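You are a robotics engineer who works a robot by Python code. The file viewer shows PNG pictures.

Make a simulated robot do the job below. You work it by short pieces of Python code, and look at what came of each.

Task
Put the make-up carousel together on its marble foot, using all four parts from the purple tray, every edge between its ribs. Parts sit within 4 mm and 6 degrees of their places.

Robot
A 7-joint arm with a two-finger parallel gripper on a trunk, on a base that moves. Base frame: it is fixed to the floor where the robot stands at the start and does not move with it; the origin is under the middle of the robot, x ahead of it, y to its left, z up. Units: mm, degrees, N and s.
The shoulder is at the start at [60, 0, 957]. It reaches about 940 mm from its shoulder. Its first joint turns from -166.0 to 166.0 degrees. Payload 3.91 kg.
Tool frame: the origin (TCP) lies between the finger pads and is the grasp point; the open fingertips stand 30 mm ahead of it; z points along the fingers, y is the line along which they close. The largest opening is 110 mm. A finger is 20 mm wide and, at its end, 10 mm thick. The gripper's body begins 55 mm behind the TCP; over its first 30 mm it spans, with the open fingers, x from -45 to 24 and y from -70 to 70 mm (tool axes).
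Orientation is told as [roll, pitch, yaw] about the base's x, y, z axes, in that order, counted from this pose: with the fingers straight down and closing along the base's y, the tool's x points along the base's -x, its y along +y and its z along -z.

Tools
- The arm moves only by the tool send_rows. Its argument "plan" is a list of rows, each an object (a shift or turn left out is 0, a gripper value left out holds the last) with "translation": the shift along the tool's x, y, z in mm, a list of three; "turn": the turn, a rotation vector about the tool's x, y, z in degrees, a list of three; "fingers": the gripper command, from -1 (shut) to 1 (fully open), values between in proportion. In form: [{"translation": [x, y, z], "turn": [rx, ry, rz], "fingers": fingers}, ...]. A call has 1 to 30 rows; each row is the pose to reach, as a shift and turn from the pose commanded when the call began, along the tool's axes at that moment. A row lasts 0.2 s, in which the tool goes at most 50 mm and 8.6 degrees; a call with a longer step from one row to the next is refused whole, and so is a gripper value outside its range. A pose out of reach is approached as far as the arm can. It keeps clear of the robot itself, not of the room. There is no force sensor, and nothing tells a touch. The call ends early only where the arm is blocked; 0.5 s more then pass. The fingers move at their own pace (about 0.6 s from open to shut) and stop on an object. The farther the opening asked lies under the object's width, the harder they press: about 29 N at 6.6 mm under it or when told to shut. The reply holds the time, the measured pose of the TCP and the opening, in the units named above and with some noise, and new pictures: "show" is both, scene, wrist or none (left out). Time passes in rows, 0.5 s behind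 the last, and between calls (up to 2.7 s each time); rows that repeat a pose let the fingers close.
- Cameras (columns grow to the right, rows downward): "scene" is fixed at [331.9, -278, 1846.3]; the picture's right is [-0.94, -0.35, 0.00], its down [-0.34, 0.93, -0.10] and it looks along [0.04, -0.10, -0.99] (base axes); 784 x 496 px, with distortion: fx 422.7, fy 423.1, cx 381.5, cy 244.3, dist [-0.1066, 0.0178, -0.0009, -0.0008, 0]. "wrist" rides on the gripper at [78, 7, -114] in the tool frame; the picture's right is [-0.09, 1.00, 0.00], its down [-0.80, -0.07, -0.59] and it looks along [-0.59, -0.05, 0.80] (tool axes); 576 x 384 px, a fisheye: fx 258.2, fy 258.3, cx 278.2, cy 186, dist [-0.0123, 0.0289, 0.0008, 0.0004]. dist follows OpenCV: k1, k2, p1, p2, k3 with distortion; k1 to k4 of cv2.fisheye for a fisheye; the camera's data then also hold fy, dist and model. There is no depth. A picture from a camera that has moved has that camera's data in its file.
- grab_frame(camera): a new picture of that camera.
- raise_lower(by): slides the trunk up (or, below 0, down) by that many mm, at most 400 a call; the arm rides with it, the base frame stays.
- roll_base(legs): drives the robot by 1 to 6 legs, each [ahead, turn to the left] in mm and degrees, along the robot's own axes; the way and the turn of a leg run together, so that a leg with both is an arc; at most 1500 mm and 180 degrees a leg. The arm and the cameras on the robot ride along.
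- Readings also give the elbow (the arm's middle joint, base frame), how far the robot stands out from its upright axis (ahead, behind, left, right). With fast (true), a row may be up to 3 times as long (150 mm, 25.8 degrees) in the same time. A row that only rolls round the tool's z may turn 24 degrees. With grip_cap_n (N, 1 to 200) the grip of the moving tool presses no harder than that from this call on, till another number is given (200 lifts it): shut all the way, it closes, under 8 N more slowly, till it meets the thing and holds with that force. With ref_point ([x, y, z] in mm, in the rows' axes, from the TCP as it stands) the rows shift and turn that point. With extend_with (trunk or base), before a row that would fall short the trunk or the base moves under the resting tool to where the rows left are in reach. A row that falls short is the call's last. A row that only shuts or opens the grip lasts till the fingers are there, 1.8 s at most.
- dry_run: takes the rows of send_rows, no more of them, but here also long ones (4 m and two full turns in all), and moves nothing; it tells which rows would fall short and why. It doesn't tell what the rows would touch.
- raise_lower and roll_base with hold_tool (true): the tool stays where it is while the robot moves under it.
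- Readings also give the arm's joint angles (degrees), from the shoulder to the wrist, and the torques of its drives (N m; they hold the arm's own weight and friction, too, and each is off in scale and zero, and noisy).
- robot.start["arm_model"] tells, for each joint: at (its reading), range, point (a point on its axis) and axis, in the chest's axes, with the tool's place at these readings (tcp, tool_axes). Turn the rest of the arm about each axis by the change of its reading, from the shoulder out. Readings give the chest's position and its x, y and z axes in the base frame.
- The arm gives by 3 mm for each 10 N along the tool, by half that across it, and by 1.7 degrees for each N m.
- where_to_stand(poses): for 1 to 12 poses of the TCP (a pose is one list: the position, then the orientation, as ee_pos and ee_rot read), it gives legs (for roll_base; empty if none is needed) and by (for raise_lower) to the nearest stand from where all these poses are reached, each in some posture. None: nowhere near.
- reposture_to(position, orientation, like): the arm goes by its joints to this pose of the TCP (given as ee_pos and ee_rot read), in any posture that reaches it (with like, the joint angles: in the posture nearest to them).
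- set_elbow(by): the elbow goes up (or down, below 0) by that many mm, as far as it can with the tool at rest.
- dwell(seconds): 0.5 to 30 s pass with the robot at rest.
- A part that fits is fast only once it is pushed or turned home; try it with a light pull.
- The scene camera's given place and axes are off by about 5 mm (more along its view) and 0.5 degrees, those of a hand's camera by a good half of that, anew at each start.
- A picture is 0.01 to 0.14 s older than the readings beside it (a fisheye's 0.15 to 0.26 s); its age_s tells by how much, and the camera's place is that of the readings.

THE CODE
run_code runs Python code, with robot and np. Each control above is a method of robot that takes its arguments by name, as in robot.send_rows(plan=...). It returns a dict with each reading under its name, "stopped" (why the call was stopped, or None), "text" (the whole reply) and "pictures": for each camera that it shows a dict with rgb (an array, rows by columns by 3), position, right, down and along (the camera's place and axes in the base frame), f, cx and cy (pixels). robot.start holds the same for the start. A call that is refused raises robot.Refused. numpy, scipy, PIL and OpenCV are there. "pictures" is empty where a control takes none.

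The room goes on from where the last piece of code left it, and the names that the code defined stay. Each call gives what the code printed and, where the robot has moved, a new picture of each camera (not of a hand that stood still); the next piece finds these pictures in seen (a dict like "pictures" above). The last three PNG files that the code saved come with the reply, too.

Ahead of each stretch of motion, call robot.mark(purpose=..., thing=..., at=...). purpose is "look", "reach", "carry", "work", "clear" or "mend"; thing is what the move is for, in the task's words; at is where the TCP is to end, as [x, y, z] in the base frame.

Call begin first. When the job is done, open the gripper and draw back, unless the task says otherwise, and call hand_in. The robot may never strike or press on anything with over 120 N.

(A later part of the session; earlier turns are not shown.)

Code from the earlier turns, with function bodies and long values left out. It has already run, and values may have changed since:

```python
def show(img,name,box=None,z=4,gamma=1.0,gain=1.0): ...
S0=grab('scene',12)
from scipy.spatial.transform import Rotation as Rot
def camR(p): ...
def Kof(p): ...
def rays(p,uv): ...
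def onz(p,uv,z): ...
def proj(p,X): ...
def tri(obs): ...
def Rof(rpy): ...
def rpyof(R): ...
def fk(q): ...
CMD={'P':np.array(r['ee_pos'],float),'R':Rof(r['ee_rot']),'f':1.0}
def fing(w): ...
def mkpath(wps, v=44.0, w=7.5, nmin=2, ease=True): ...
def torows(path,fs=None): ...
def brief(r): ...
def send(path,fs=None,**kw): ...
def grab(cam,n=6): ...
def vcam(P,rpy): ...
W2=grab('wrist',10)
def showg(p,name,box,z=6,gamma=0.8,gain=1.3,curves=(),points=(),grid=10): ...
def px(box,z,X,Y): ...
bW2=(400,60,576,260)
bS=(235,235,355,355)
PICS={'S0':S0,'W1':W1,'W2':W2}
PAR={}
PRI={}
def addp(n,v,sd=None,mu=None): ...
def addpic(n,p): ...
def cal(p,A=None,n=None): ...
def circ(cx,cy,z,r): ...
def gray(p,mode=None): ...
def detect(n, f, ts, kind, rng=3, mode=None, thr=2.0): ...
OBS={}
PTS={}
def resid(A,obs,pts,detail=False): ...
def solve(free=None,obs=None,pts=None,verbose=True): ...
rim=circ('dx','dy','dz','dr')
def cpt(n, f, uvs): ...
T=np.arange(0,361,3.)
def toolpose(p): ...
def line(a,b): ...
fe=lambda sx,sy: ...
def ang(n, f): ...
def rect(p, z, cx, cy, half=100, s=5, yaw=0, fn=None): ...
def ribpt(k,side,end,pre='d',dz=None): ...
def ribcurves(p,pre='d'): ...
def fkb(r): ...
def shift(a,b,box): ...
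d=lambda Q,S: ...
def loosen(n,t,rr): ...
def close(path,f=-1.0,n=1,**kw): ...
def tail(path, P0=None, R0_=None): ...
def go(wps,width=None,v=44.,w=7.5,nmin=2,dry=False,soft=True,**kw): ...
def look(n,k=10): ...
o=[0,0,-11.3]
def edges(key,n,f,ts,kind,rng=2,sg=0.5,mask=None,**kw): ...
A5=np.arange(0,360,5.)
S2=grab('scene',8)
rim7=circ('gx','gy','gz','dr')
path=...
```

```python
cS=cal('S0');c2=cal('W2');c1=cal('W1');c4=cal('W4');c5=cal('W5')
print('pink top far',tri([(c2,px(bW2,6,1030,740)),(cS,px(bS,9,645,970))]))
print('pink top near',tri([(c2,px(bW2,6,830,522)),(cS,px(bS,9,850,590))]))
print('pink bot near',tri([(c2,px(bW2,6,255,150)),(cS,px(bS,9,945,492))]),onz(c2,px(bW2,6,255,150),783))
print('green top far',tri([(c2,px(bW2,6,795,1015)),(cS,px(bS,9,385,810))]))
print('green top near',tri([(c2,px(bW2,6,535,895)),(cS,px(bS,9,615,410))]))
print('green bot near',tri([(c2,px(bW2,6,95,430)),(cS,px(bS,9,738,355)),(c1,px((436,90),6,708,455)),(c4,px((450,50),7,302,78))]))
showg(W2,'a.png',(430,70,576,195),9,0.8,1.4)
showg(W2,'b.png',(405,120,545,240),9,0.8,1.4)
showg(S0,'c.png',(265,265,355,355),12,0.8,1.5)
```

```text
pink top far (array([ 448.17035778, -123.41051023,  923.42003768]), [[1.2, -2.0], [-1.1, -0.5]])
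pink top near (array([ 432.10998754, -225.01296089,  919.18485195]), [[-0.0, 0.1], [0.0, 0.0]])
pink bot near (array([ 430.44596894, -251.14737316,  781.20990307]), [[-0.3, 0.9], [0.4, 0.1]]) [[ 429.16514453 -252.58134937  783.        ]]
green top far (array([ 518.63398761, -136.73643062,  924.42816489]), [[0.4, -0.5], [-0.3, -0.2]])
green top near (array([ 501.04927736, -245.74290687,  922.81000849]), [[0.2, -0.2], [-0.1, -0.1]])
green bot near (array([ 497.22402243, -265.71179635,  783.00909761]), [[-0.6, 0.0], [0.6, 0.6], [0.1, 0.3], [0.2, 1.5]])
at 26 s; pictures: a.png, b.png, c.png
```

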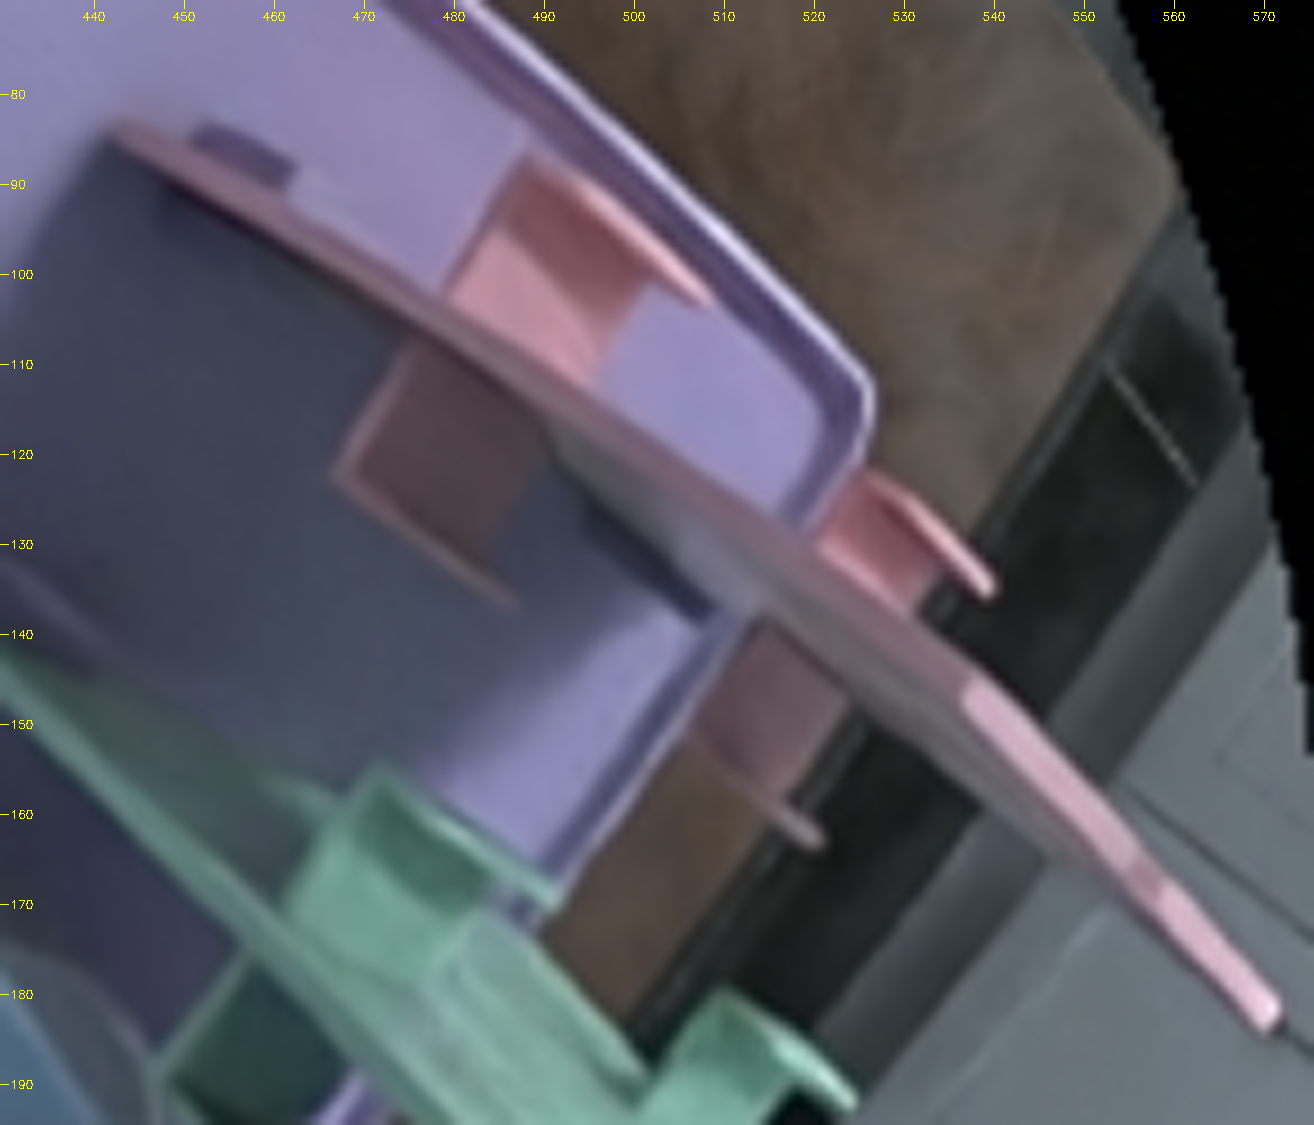

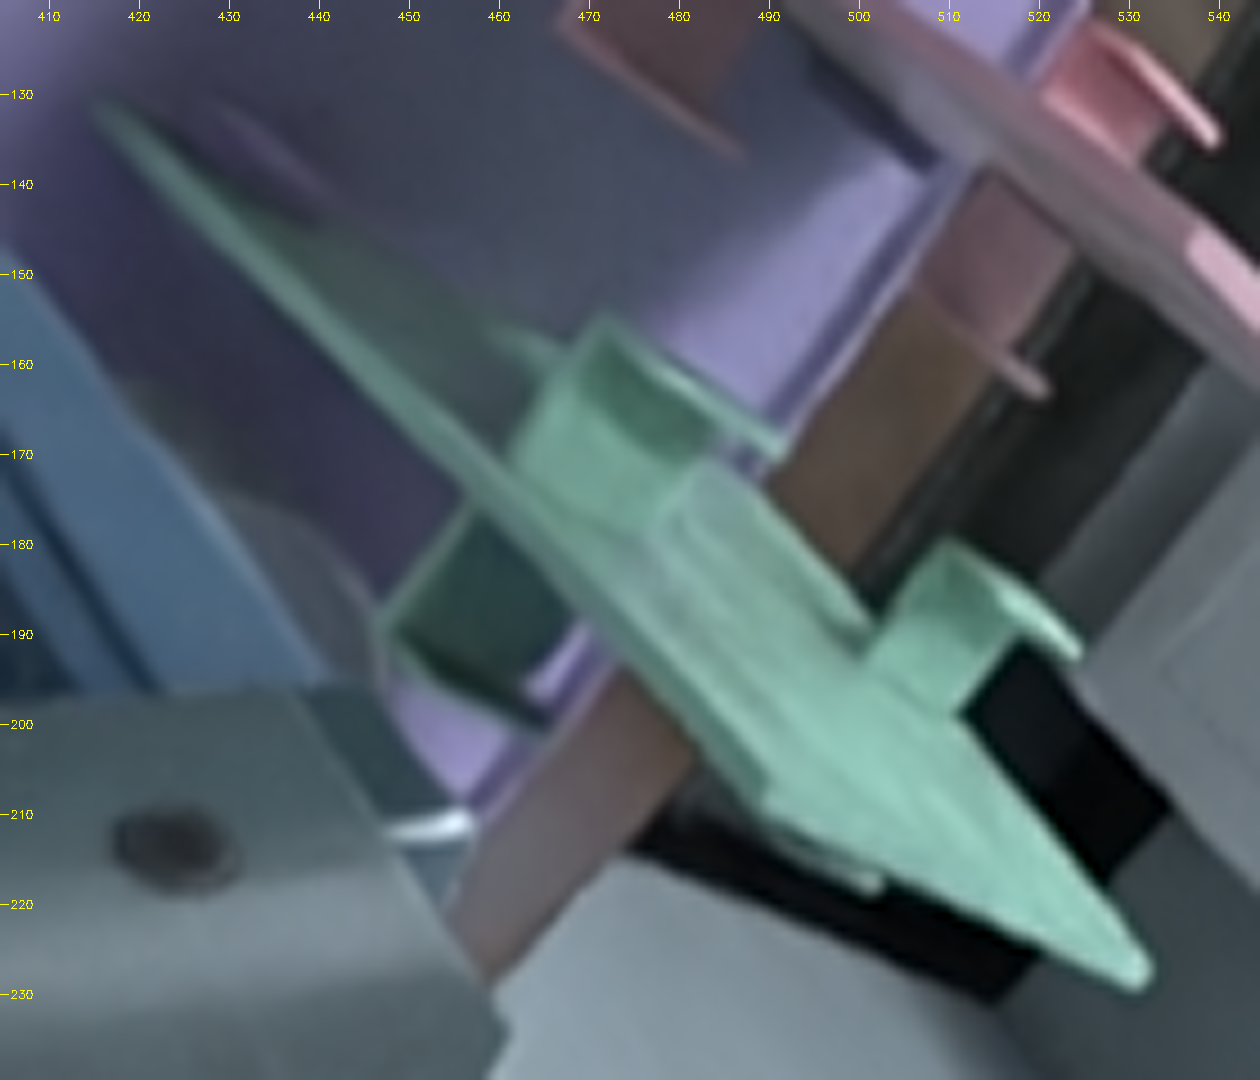

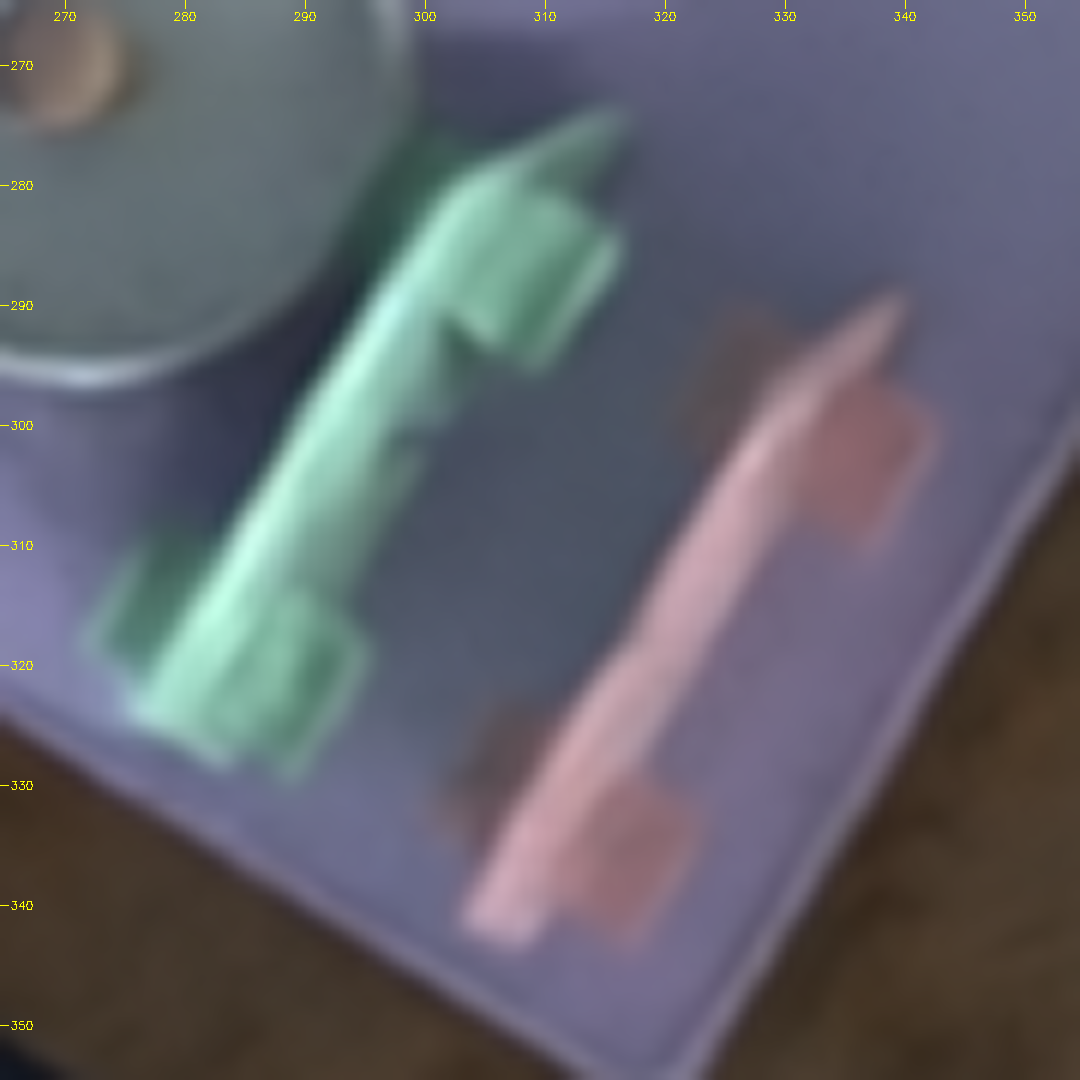

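```python
robot.mark(purpose='clear',thing='round dish on the marble foot',at=[328,-742,900])
here=(CMD['P'].copy(),CMD['R'].copy())
path=[here]+mkpath([([327,-747,880],o),([330,-735,905],[0,0,-9])],v=30,ease=False)
r=send(path,[fing(58)]*len(path))
look('W9')
robot.mark(purpose='reach',thing='pink panel on the purple tray',at=[441,-176,910])
r=go([([345,-600,970],[0,0,10]),([385,-265,990],[0,0,48])],width=46,v=46)
look('W10')
S3=grab('scene',12); addpic('S3',S3)
show(W10['rgb'],'a.png',(100,0,480,230),4,0.8,1.4)
showg(S3,'b.png',(385,90,485,190),9,0.9,1.3)
showg(W9,'c.png',(200,0,500,230),4,0.9,1.3)
```

```text
t 27.0 pos [330.3, -735.0, 903.8] rot [-0.1, -0.1, -8.9] w 57.7 stopped None
  q [57.5, 33.7, 40.6, 96.2, -25.0, 59.3, -27.7] tau [-0.27, -18.15, 2.79, -7.76, 0.06, -0.06, 0.05] chest z 956.9
  meas-cmd [ 0.3  0.  -1.2] [-0.11 -0.08  0.1 ]
  cam ([-1.1, 2.1, -2.9], [-0.07, 0.19, 0.14]) fk ([-0.3, -0.2, -1.4], [-0.2, -0.0, 0.02])
t 30.2 pos [384.5, -266.6, 988.7] rot [0.0, 0.1, 47.9] w 45.6 stopped None
  q [50.6, -11.6, 76.2, 122.3, 12.7, 61.2, -56.8] tau [-0.16, 1.61, -2.24, -8.27, -0.05, -0.06, 0.09] chest z 955.3
  meas-cmd [-0.5 -1.6 -1.3] [-0.07  0.07 -0.1 ]
  cam ([-0.2, -1.5, -1.3], [-0.27, 0.12, -0.06]) fk ([1.1, -1.2, -2.4], [-0.15, 0.1, -0.09])
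at 30 s; pictures: scene, wrist, a.png, b.png, c.png
```

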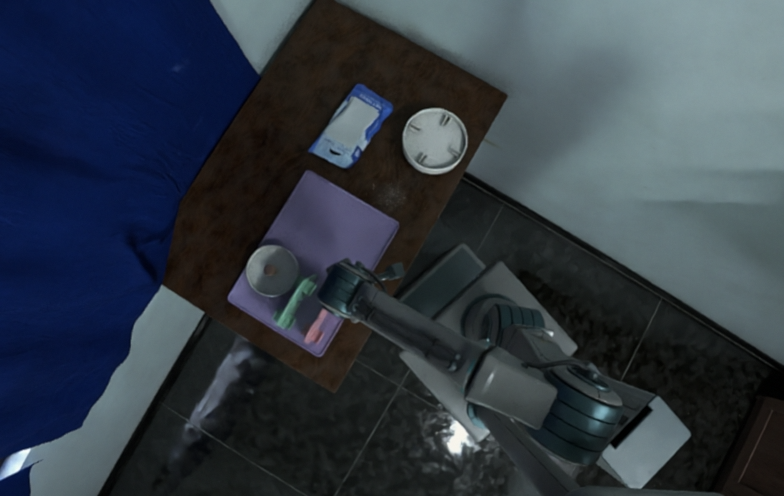

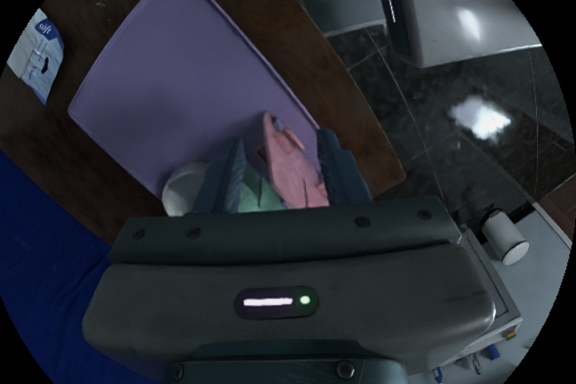

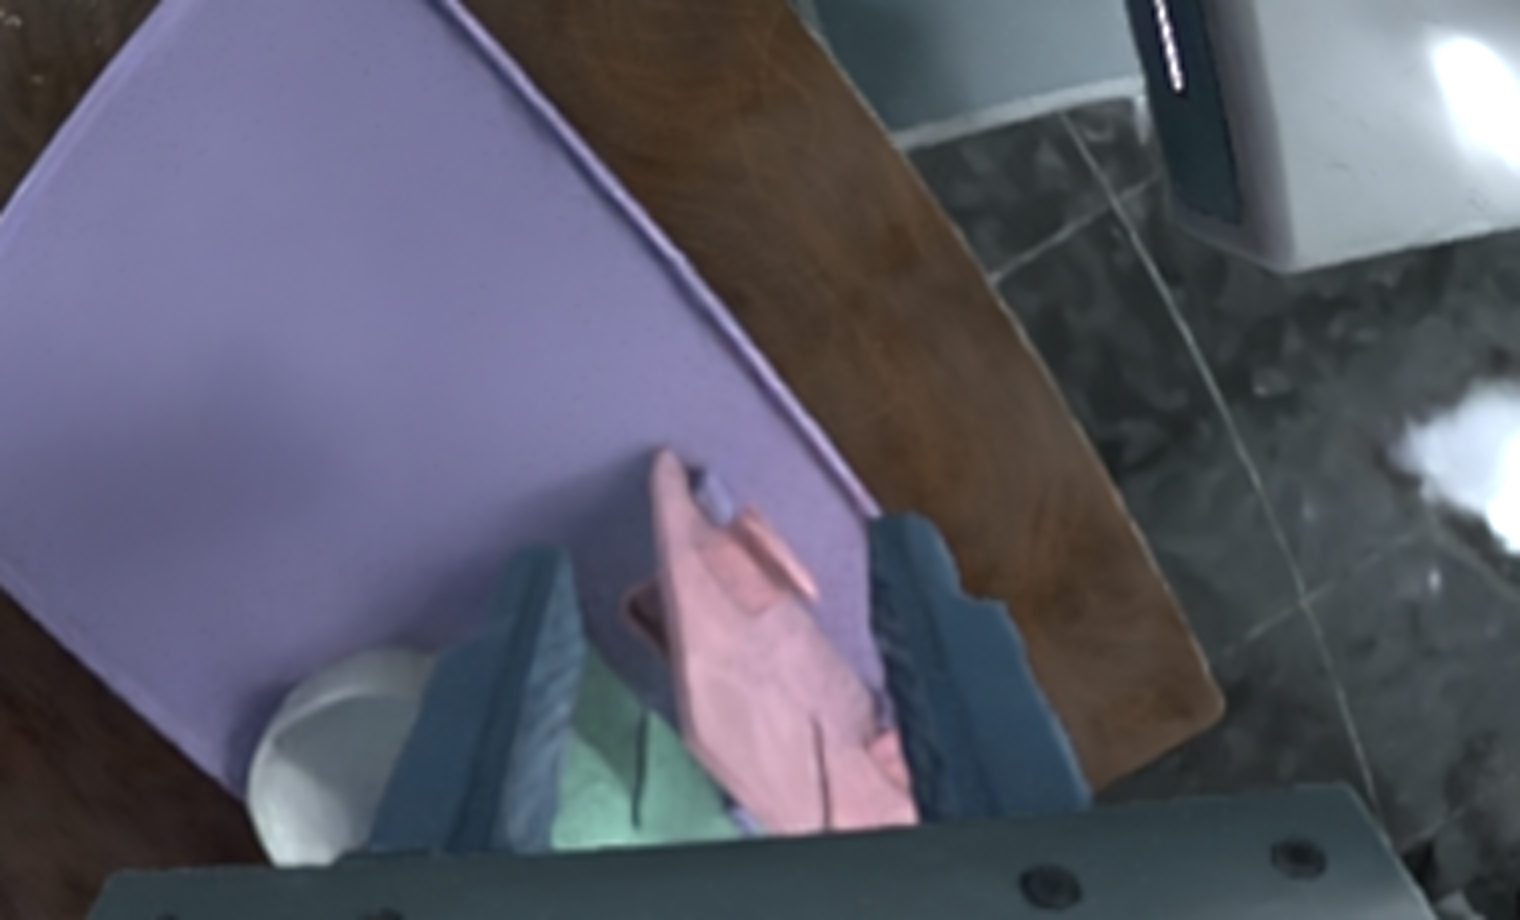

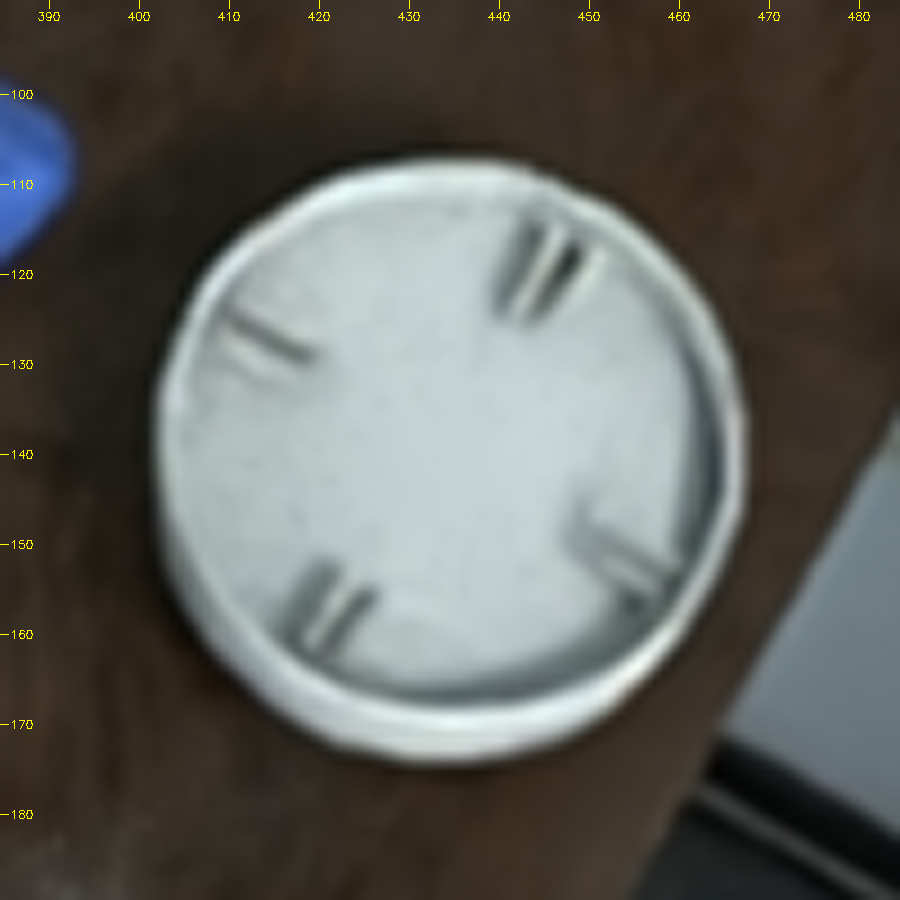

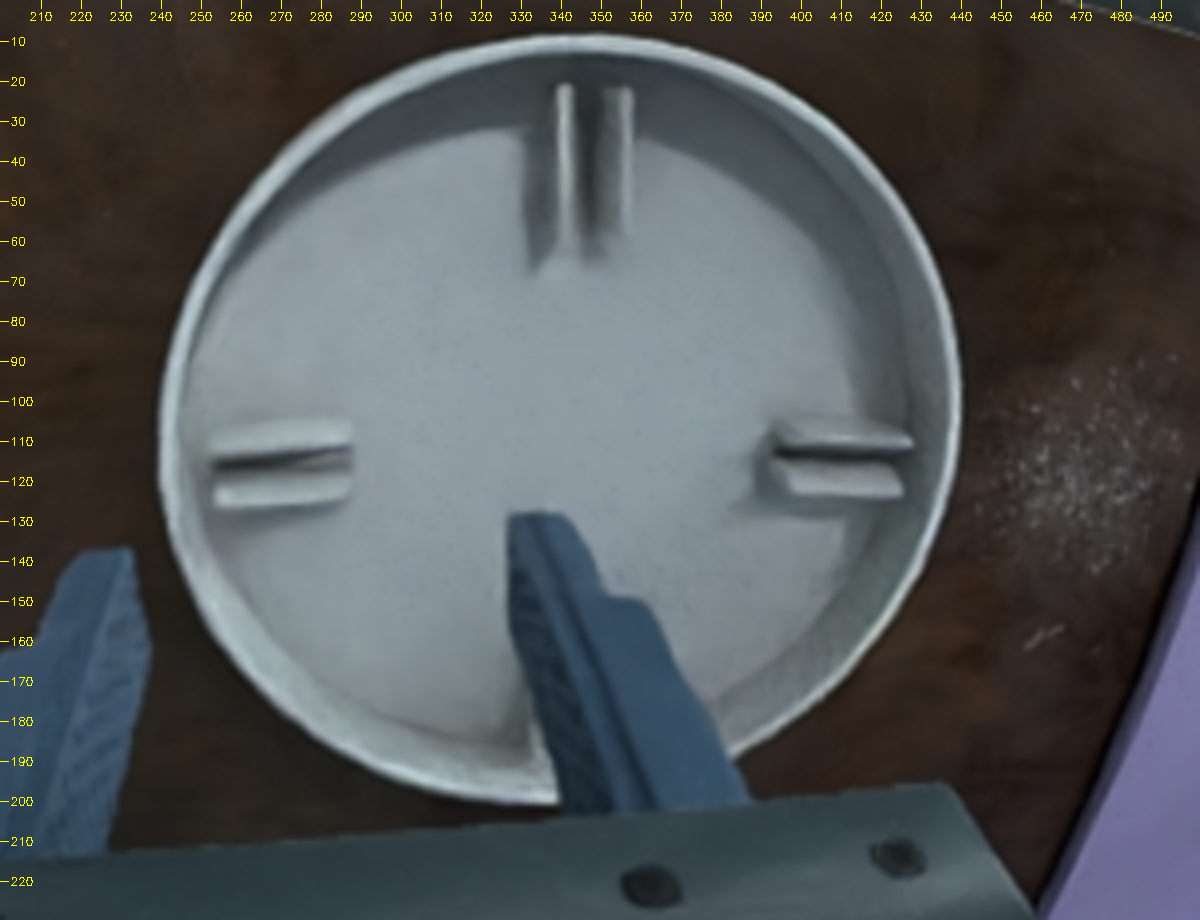

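```python
robot.mark(purpose='reach',thing='pink panel on the purple tray',at=[441,-176,910])
r=go([([425,-200,978],[0,0,70]),([441,-177,966],[0,0,80])],v=30,w=7.5)
look('W11')
showg(W11,'a.png',(170,0,400,215),5,0.9,1.3)
showg(W10,'b.png',(230,100,340,215),9,0.9,1.3)
```

```text
t 32.2 pos [441.0, -178.5, 962.7] rot [0.0, 0.0, 79.8] w 45.6 stopped None
  q [80.6, -19.4, 114.8, 112.6, 20.2, 60.6, -82.6] tau [-0.73, 10.46, -3.54, -7.28, -0.12, -0.12, 0.16] chest z 955.4
  meas-cmd [ 0.  -1.5 -3.3] [ 0.   0.  -0.2]
  cam ([-0.3, -0.7, -1.9], [-0.08, -0.08, -0.3]) fk ([1.1, 0.2, -3.4], [-0.04, 0.0, -0.14])
at 32 s; pictures: scene, wrist, a.png, b.png
```

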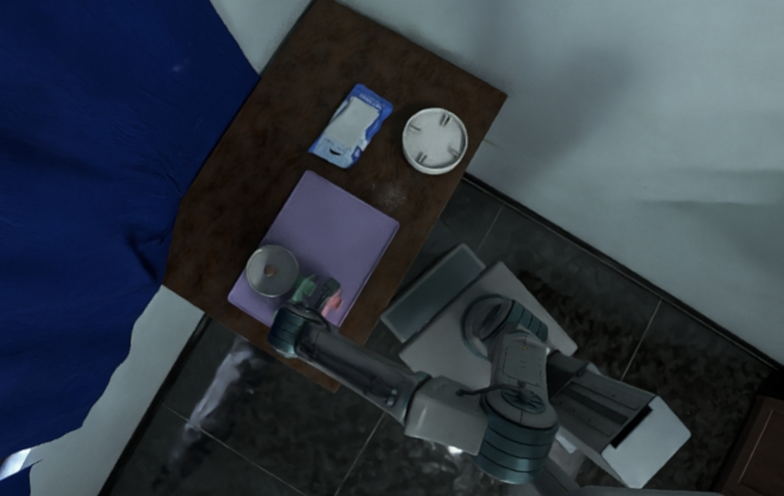

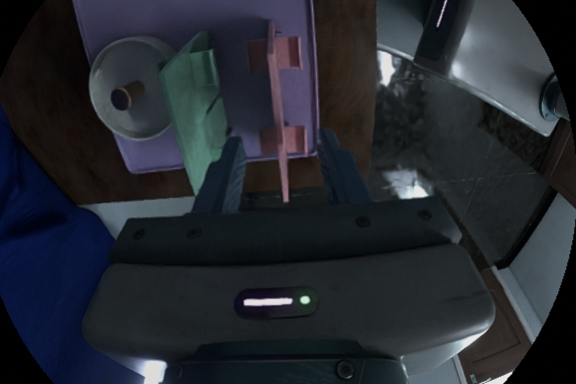

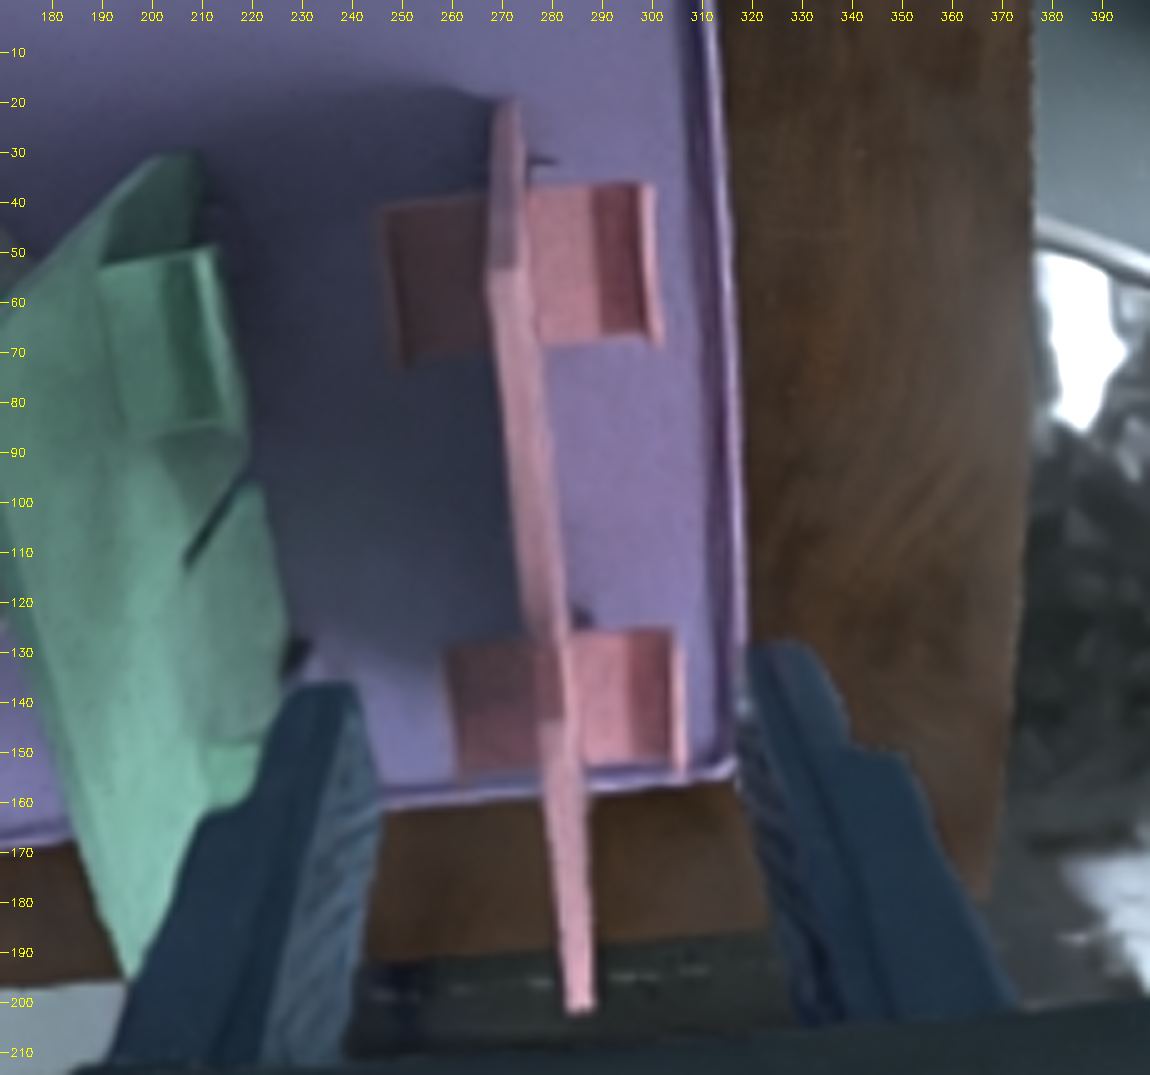

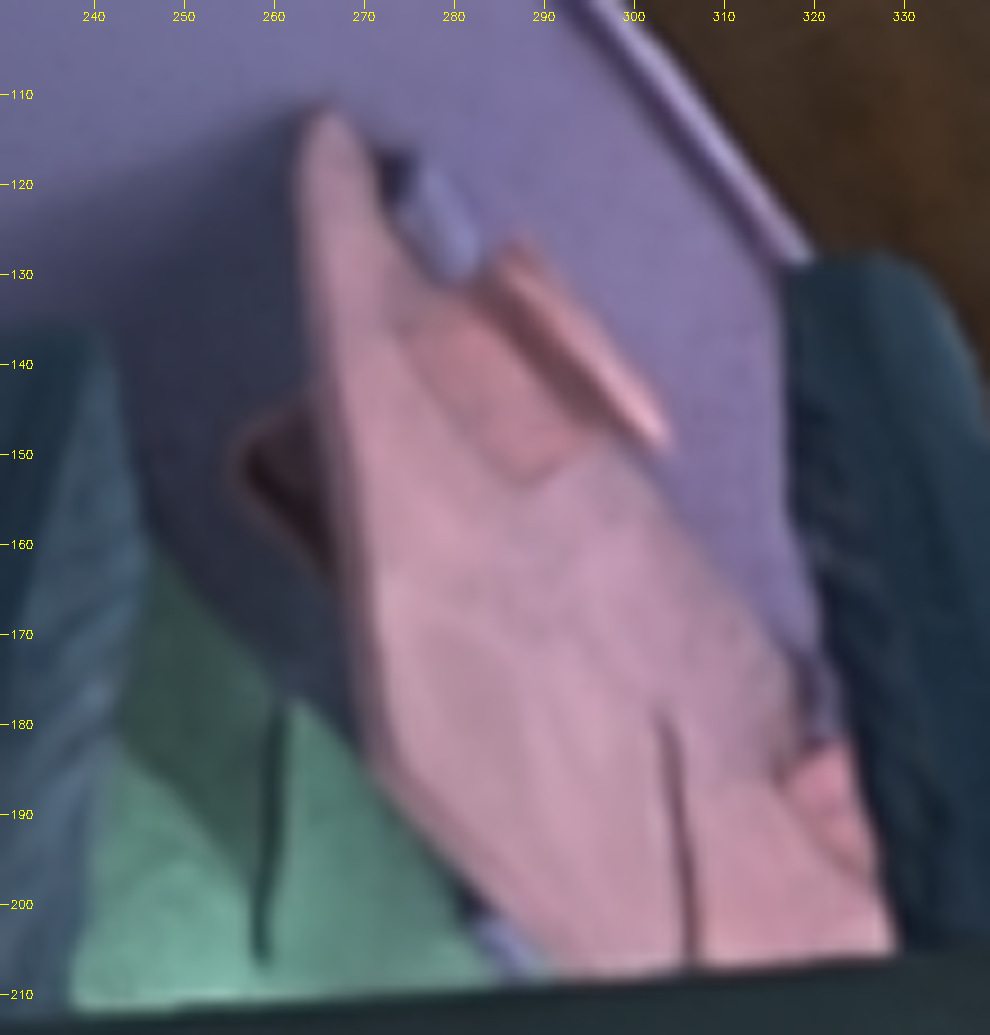

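```python
def pframe(A,pre):
    R=Rot.from_euler('ZXY',[A[pre+'th'],A[pre+'ln'],A[pre+'ti']],degrees=True).as_matrix()
    return np.array([A[pre+'x'],A[pre+'y'],A[pre+'z']]),R
def ev(A,k):
    if isinstance(k,str):
        return eval(k,{},A)
    return k
def ppt(pre,s,n,h):
    def f(A):
        C,R=pframe(A,pre); return C+R@np.array([ev(A,s),ev(A,n),ev(A,h)],float)
    return f
def addpanel(pre,x,y,z,th,ln=0,ti=0,sl=1.5,st=0.5):
    addp(pre+'x',x);addp(pre+'y',y);addp(pre+'z',z);addp(pre+'th',th);addp(pre+'ln',ln,sl);addp(pre+'ti',ti,st)
addpanel('P',441,-176,782,80,st=0.1); addpanel('G',510,-191,782,80,st=0.1)
for k,v in dict(H=140,wb=75,wt=54,pt=2,s1=33,s2=60,sn=23,hp=65,hg=95).items(): addp(k,v)
PRI['pt']=(2,0.5)
def addpts(pre,n,lst,sg=0.7,tag=''):
    for i,(s,nn,h,uv) in enumerate(lst): PTS[f'{pre}{n}{tag}_{i}']=(n,ppt(pre,s,nn,h),np.array(uv,float),sg)
addpts('P','W11',[('-wt','-pt','H',(267.3,53.6)),('-wt','pt','H',(275.3,53)),('wt','-pt','H',(282.7,202.3)),('wt','pt','H',(288.6,201.8)),('-wb',0,0,(271.3,19.5)),
 ('-s2','sn','hp',(299,36.3)),('-s1','sn','hp',(301,68.5)),('-s2','-sn','hp',(245.5,41)),('-s1','-sn','hp',(249,73.5)),('s1','sn','hp',(305,125.5)),('s2','sn','hp',(306,155)),('s1','-sn','hp',(259,130))])
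addpts('P','W10',[('-wb',0,0,(266,111)),('-wt',0,'H',(271.5,185)),(0,'pt','H/2',(303.5,178)),('-s2','sn','hp',(287,125.5)),('-s1','sn','hp',(303.5,149.5))],1.0)
addpts('P','W2',[('-wt',0,'H',(537.7,146)),('wt',0,'H',(571,183)),('-wb',0,0,(442,83.7)),('-s1','sn','hp',(508.5,103.5)),('s2','sn','hp',(540,135.5)),('-s1','-sn','hp',(487.5,137)),('s2','-sn','hp',(521,163))])
addpts('P','S0',[('-wb',0,0,(339.7,289)),('wt',0,'H',(304.7,341.8))],0.7)
showg(W11,'a.png',(80,20,240,205),7,0.8,1.5)
PK=[k for k in PTS if k.startswith('P')]
solve(free=['Px','Py','Pz','Pth','Pln','Pti','H','wb','wt','pt','s1','s2','sn','hp']+[f'{n}{a}{i}' for n in ('W10','W11') for a in 'tr' for i in range(3)],obs=[],pts=PK)
```

```text
{'Px': '441.35~0.45', 'Py': '-178.44~0.89', 'Pz': '782.54~1.87', 'Pth': '79.67~0.19', 'Pln': '-0.23~0.20', 'Pti': '0.01~0.10', 'H': '141.51~1.82', 'wb': '75.54~0.92', 'wt': '55.77~0.43', 'pt': '2.26~0.23', 's1': '29.06~0.49', 's2': '59.96~0.56', 'sn': '22.80~0.26', 'hp': '64.89~1.85'}
{'PW11_0': [-0.3, -0.1], 'PW11_1': [-0.5, -0.3], 'PW11_2': [0.5, -0.5], 'PW11_3': [0.4, -0.4], 'PW11_4': [0.2, 0.5], 'PW11_5': [-0.1, -0.9], 'PW11_6': [0.3, 0.7], 'PW11_7': [0.0, -0.4], 'PW11_8': [1.1, 0.5], 'PW11_9': [-0.3, 2.1], 'PW11_10': [-0.1, -0.2], 'PW11_11': [-0.8, 1.6], 'PW10_0': [-1.7, -0.3], 'PW10_1': [0.6, -0.6], 'PW10_2': [-0.2, 0.4], 'PW10_3': [0.4, 4.1], 'PW10_4': [-0.0, 0.1], 'PW2_0': [0.5, 0.2], 'PW2_1': [0.5, 0.2], 'PW2_2': [0.2, -0.3], 'PW2_3': [-0.0, -0.1], 'PW2_4': [-0.7, -0.6], 'PW2_5': [-0.1, 0.3], 'PW2_6': [-1.1, -0.1], 'PS0_0': [1.5, 0.1], 'PS0_1': [-0.7, -0.4]}
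at 32 s; pictures: a.png
```

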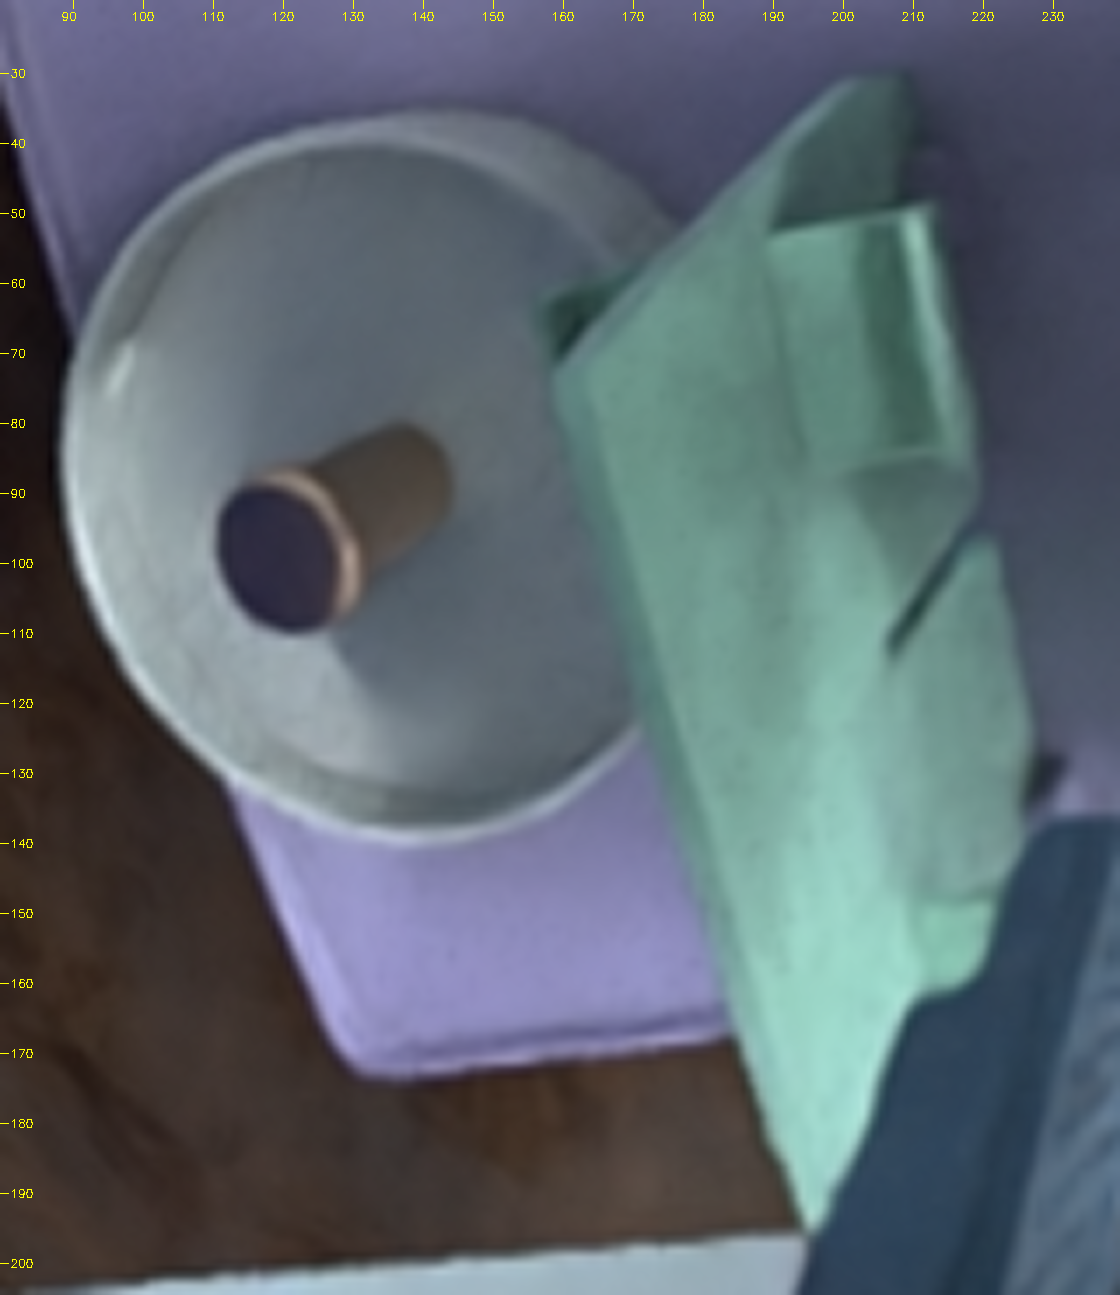

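```python
def truetool(n):
    # tool pose consistent with the fitted picture pose
    c=cal(n); t=cal('T'); R=camR(c)@camR(t).T; return c['position']-R@t['position'],R
Pt,Rt=truetool('W11'); print(Pt,rpyof(Rt),CMD['P'])
bias=Pt-CMD['P']; yb=rpyof(Rt)[2]-80
tgt=np.array([PAR['Px'],PAR['Py'],912])-bias; oy=[0,0,PAR['Pth']-yb]; print(tgt,oy)
path=mkpath([(tgt+[0,0,25],oy),(tgt,oy)],v=20)
fs=[fing(34)]*len(path)+[fing(20),-1]
r=send(path+[path[-1]]*2,fs)
look('W12')
showg(W12,'a.png',(170,0,400,215),5,0.9,1.3)
```

```text
[ 440.68024151 -177.5380097   964.01193257] [-8.84434667e-02  2.41291314e-02  7.97248623e+01] [ 441. -177.  966.]
[ 441.66538924 -177.89727393  913.98806743] [0, 0, np.float64(79.94591375938741)]
t 34.1 pos [441.5, -178.9, 911.6] rot [0.1, 0.1, 79.7] w 3.6 stopped None
  q [85.3, -24.4, 119.0, 116.7, 26.4, 54.1, -88.0] tau [0.07, 12.45, -3.8, -6.8, -0.21, -0.13, 0.14] chest z 955.4
  meas-cmd [-0.2 -1.  -2.4] [-0.08  0.12 -0.25]
  cam ([-0.5, -0.9, -2.8], [-0.2, 0.13, -0.21]) fk ([1.2, 0.0, -3.6], [-0.09, 0.13, -0.2])
at 34 s; pictures: scene, wrist, a.png
```

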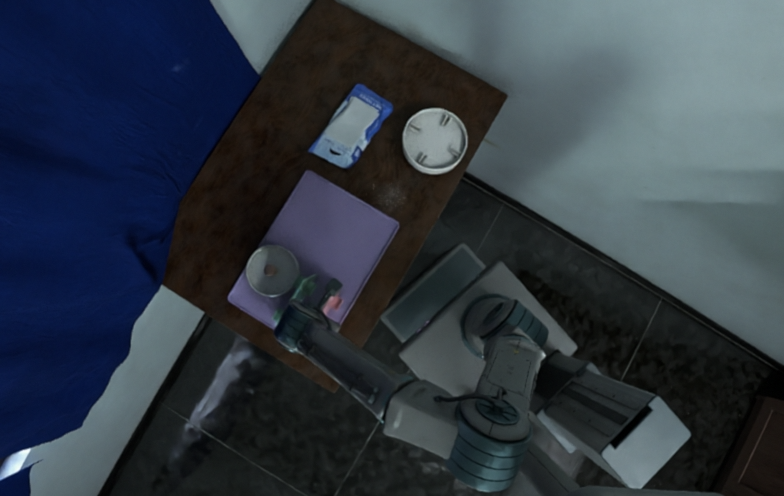

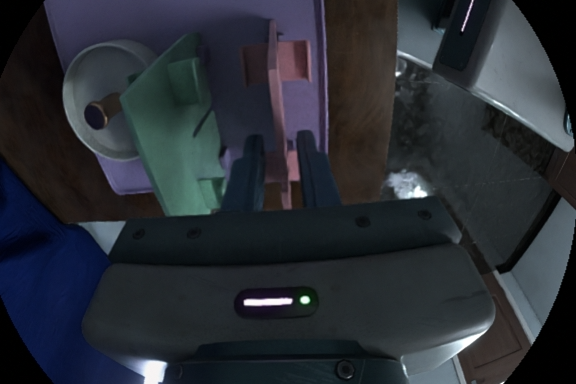

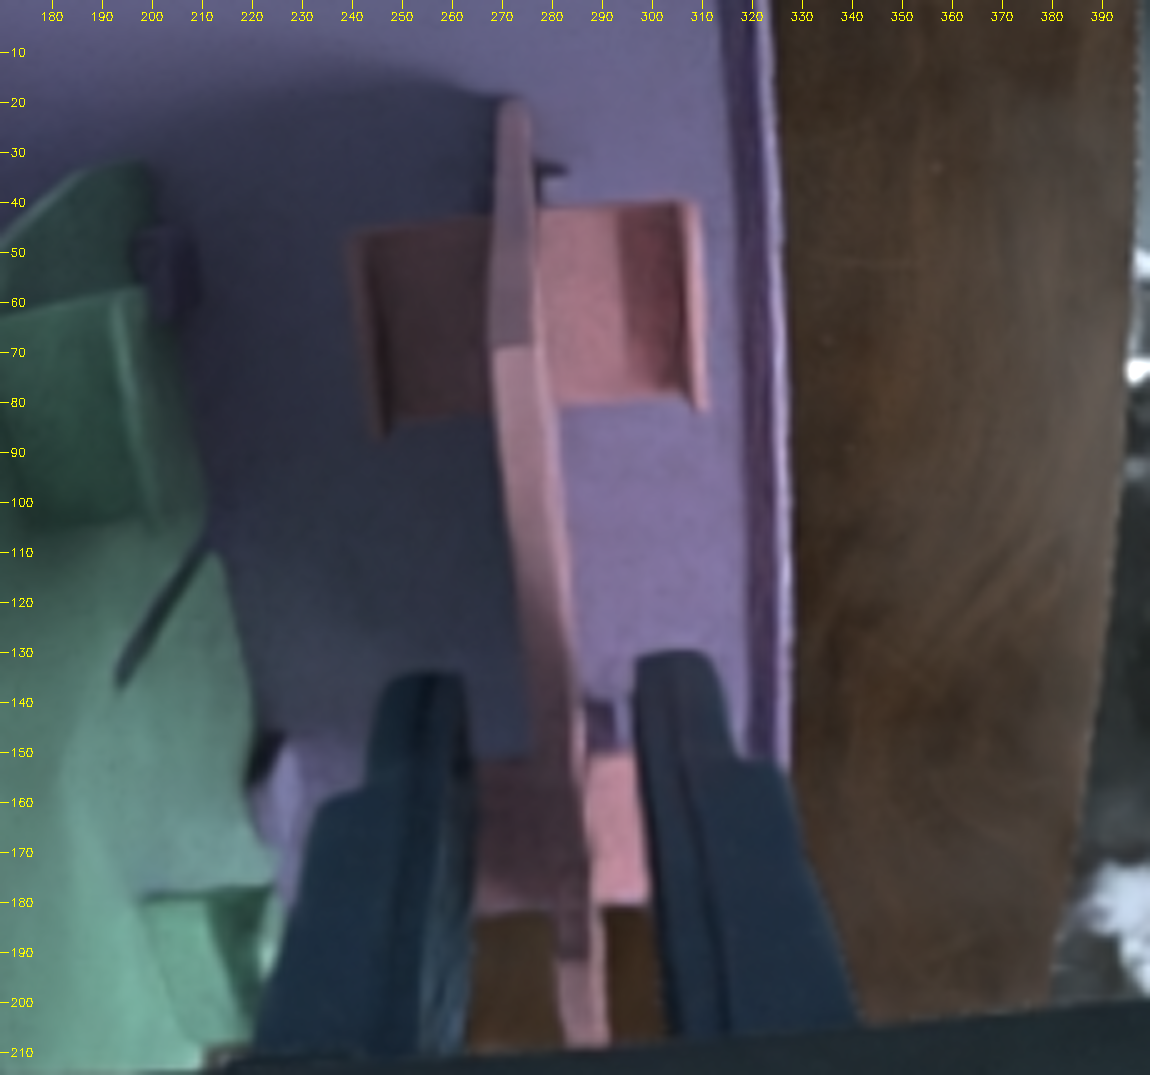

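```python
for k,v in dict(hx=PAR['fx'],hy=PAR['fy'],hz=PAR['dz']+13.1,hth=-11.2).items(): addp(k,v)
addp('wall',1.5,0.5)
hrim=circ('hx','hy','hz','dr'); hro=circ('hx','hy','hz',lambda A:A['dr']+A['wall']); hri=circ('hx','hy','hz',lambda A:A['dr']-A['wall'])
b=(200,0)
RP9=[(2,1,'r2',(566,86)),(2,1,'r1',(566,240)),(2,-1,'r2',(627,89)),(2,-1,'r1',(625,232)),(3,-1,'r2',(210,457)),(3,-1,'r1',(351,443)),(3,1,'r2',(216,504)),(3,1,'r1',(351,494)),(1,1,'r2',(914,445)),(1,-1,'r2',(903,493)),(1,-1,'r1',(793,491))]
for i,(k,sd,e,q) in enumerate(RP9): PTS[f'rib9_{i}']=('W9',ribpt(k,sd,e,'h'),np.array(px(b,4,*q)),0.8)
loosen('W9',1.5,0.2)
for it in range(3):
    edges('hoW9','W9',hro,A5,'e',3 if it==0 else 2,0.4,lambda u,v:((v>110)|(u>370))&~((u>330)&(u<392)&(v>170)))
    edges('hiW9','W9',hri,A5,'e',2,0.4,lambda u,v:(v<80))
    edges('hS3','S3',hrim,np.arange(0,360,8),'r',1.5,0.4,lambda u,v:(v<152))
    solve(free=['hx','hy','hz','hth','wall']+[f'W9{a}{i}' for a in 'tr' for i in range(3)],obs=['hoW9','hiW9','hS3'],pts=[f'rib9_{i}' for i in range(len(RP9))],verbose=it==2)
print(np.round(cal('W9')['position']-cal(PICS['W9'])['position'],1))
showg(S3,'b.png',(385,90,485,190),9,0.9,1.3,curves=[proj(cal('S3'),hrim(PAR,T))]+ribcurves(cal('S3'),'h'))
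showg(W9,'c.png',(200,0,500,230),4,0.9,1.3,curves=[proj(cal('W9'),f(PAR,T)) for f in (hro,hri)]+ribcurves(cal('W9'),'h'))
```

```text
{'hx': '337.41~0.41', 'hy': '-681.70~0.77', 'hz': '836.35~1.39', 'hth': '-10.77~0.29', 'wall': '1.28~0.14'}
{'hoW9': (26, np.float64(-0.04), np.float64(0.26)), 'hiW9': (25, np.float64(-0.05), np.float64(0.15)), 'hS3': (29, np.float64(0.17), np.float64(0.23)), 'rib9_0': [-0.4, -0.6], 'rib9_1': [-0.6, -2.5], 'rib9_2': [0.7, -0.6], 'rib9_3': [0.4, -0.1], 'rib9_4': [-0.5, -1.4], 'rib9_5': [-0.5, -0.2], 'rib9_6': [-0.4, 0.7], 'rib9_7': [0.2, 1.1], 'rib9_8': [-0.4, -0.4], 'rib9_9': [-0.2, 0.2], 'rib9_10': [0.4, 0.1]}
[ 1.4  0.4 -0.9]
at 34 s; pictures: b.png, c.png
```

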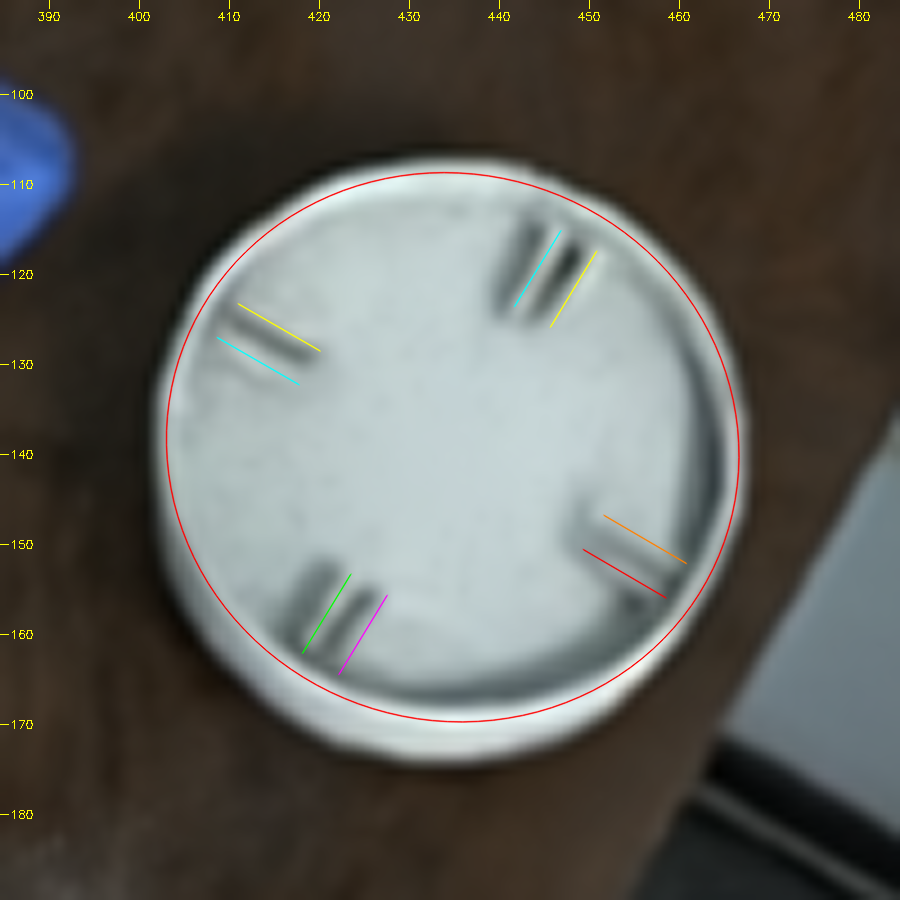

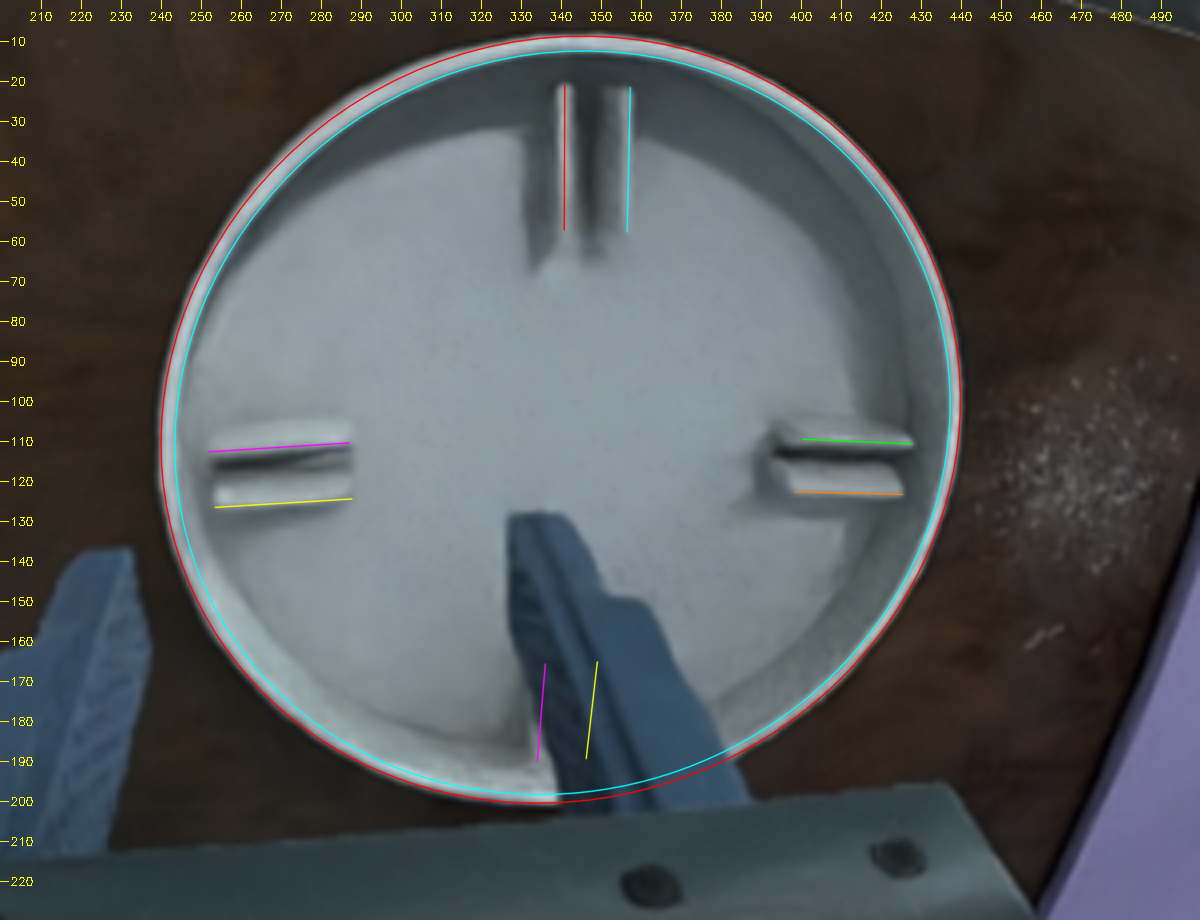

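```python
robot.mark(purpose='carry',thing='pink panel into the ribs of the dish',at=[337,-683,944])
P0=CMD['P'].copy(); o2=[0,0,79.3]
wp=[(P0+[0,0,30],oy),(P0+[-6,-35,72],oy),([365,-560,992],o2),([338,-682.5,975],o2)]
go(wp,dry=True,v=40)
r=go(wp,v=40)
look('W13')
showg(W13,'a.png',(170,0,400,215),5,0.9,1.3,curves=[proj(cal('W13'),f(PAR,T)) for f in (hro,hri)]+ribcurves(cal('W13'),'h'))
showg(W13,'b.png',(190,0,360,170),7,0.9,1.3)
```

```text
19 every row is in reach
t 38.3 pos [338.6, -683.5, 972.6] rot [0.0, -0.2, 79.3] w 3.8 stopped None
  q [159.9, -30.5, 118.7, 98.3, 28.5, 68.7, -156.0] tau [-0.15, 15.56, -5.39, -7.9, -0.15, -0.02, 0.16] chest z 955.4
  meas-cmd [ 0.6 -1.  -2.4] [ 0.2  -0.04 -0.  ]
  cam ([-1.4, -0.3, -3.7], [0.06, 0.12, 0.01]) fk ([1.1, -0.3, -3.5], [0.12, 0.1, 0.0])
at 38 s; pictures: scene, wrist, a.png, b.png
```

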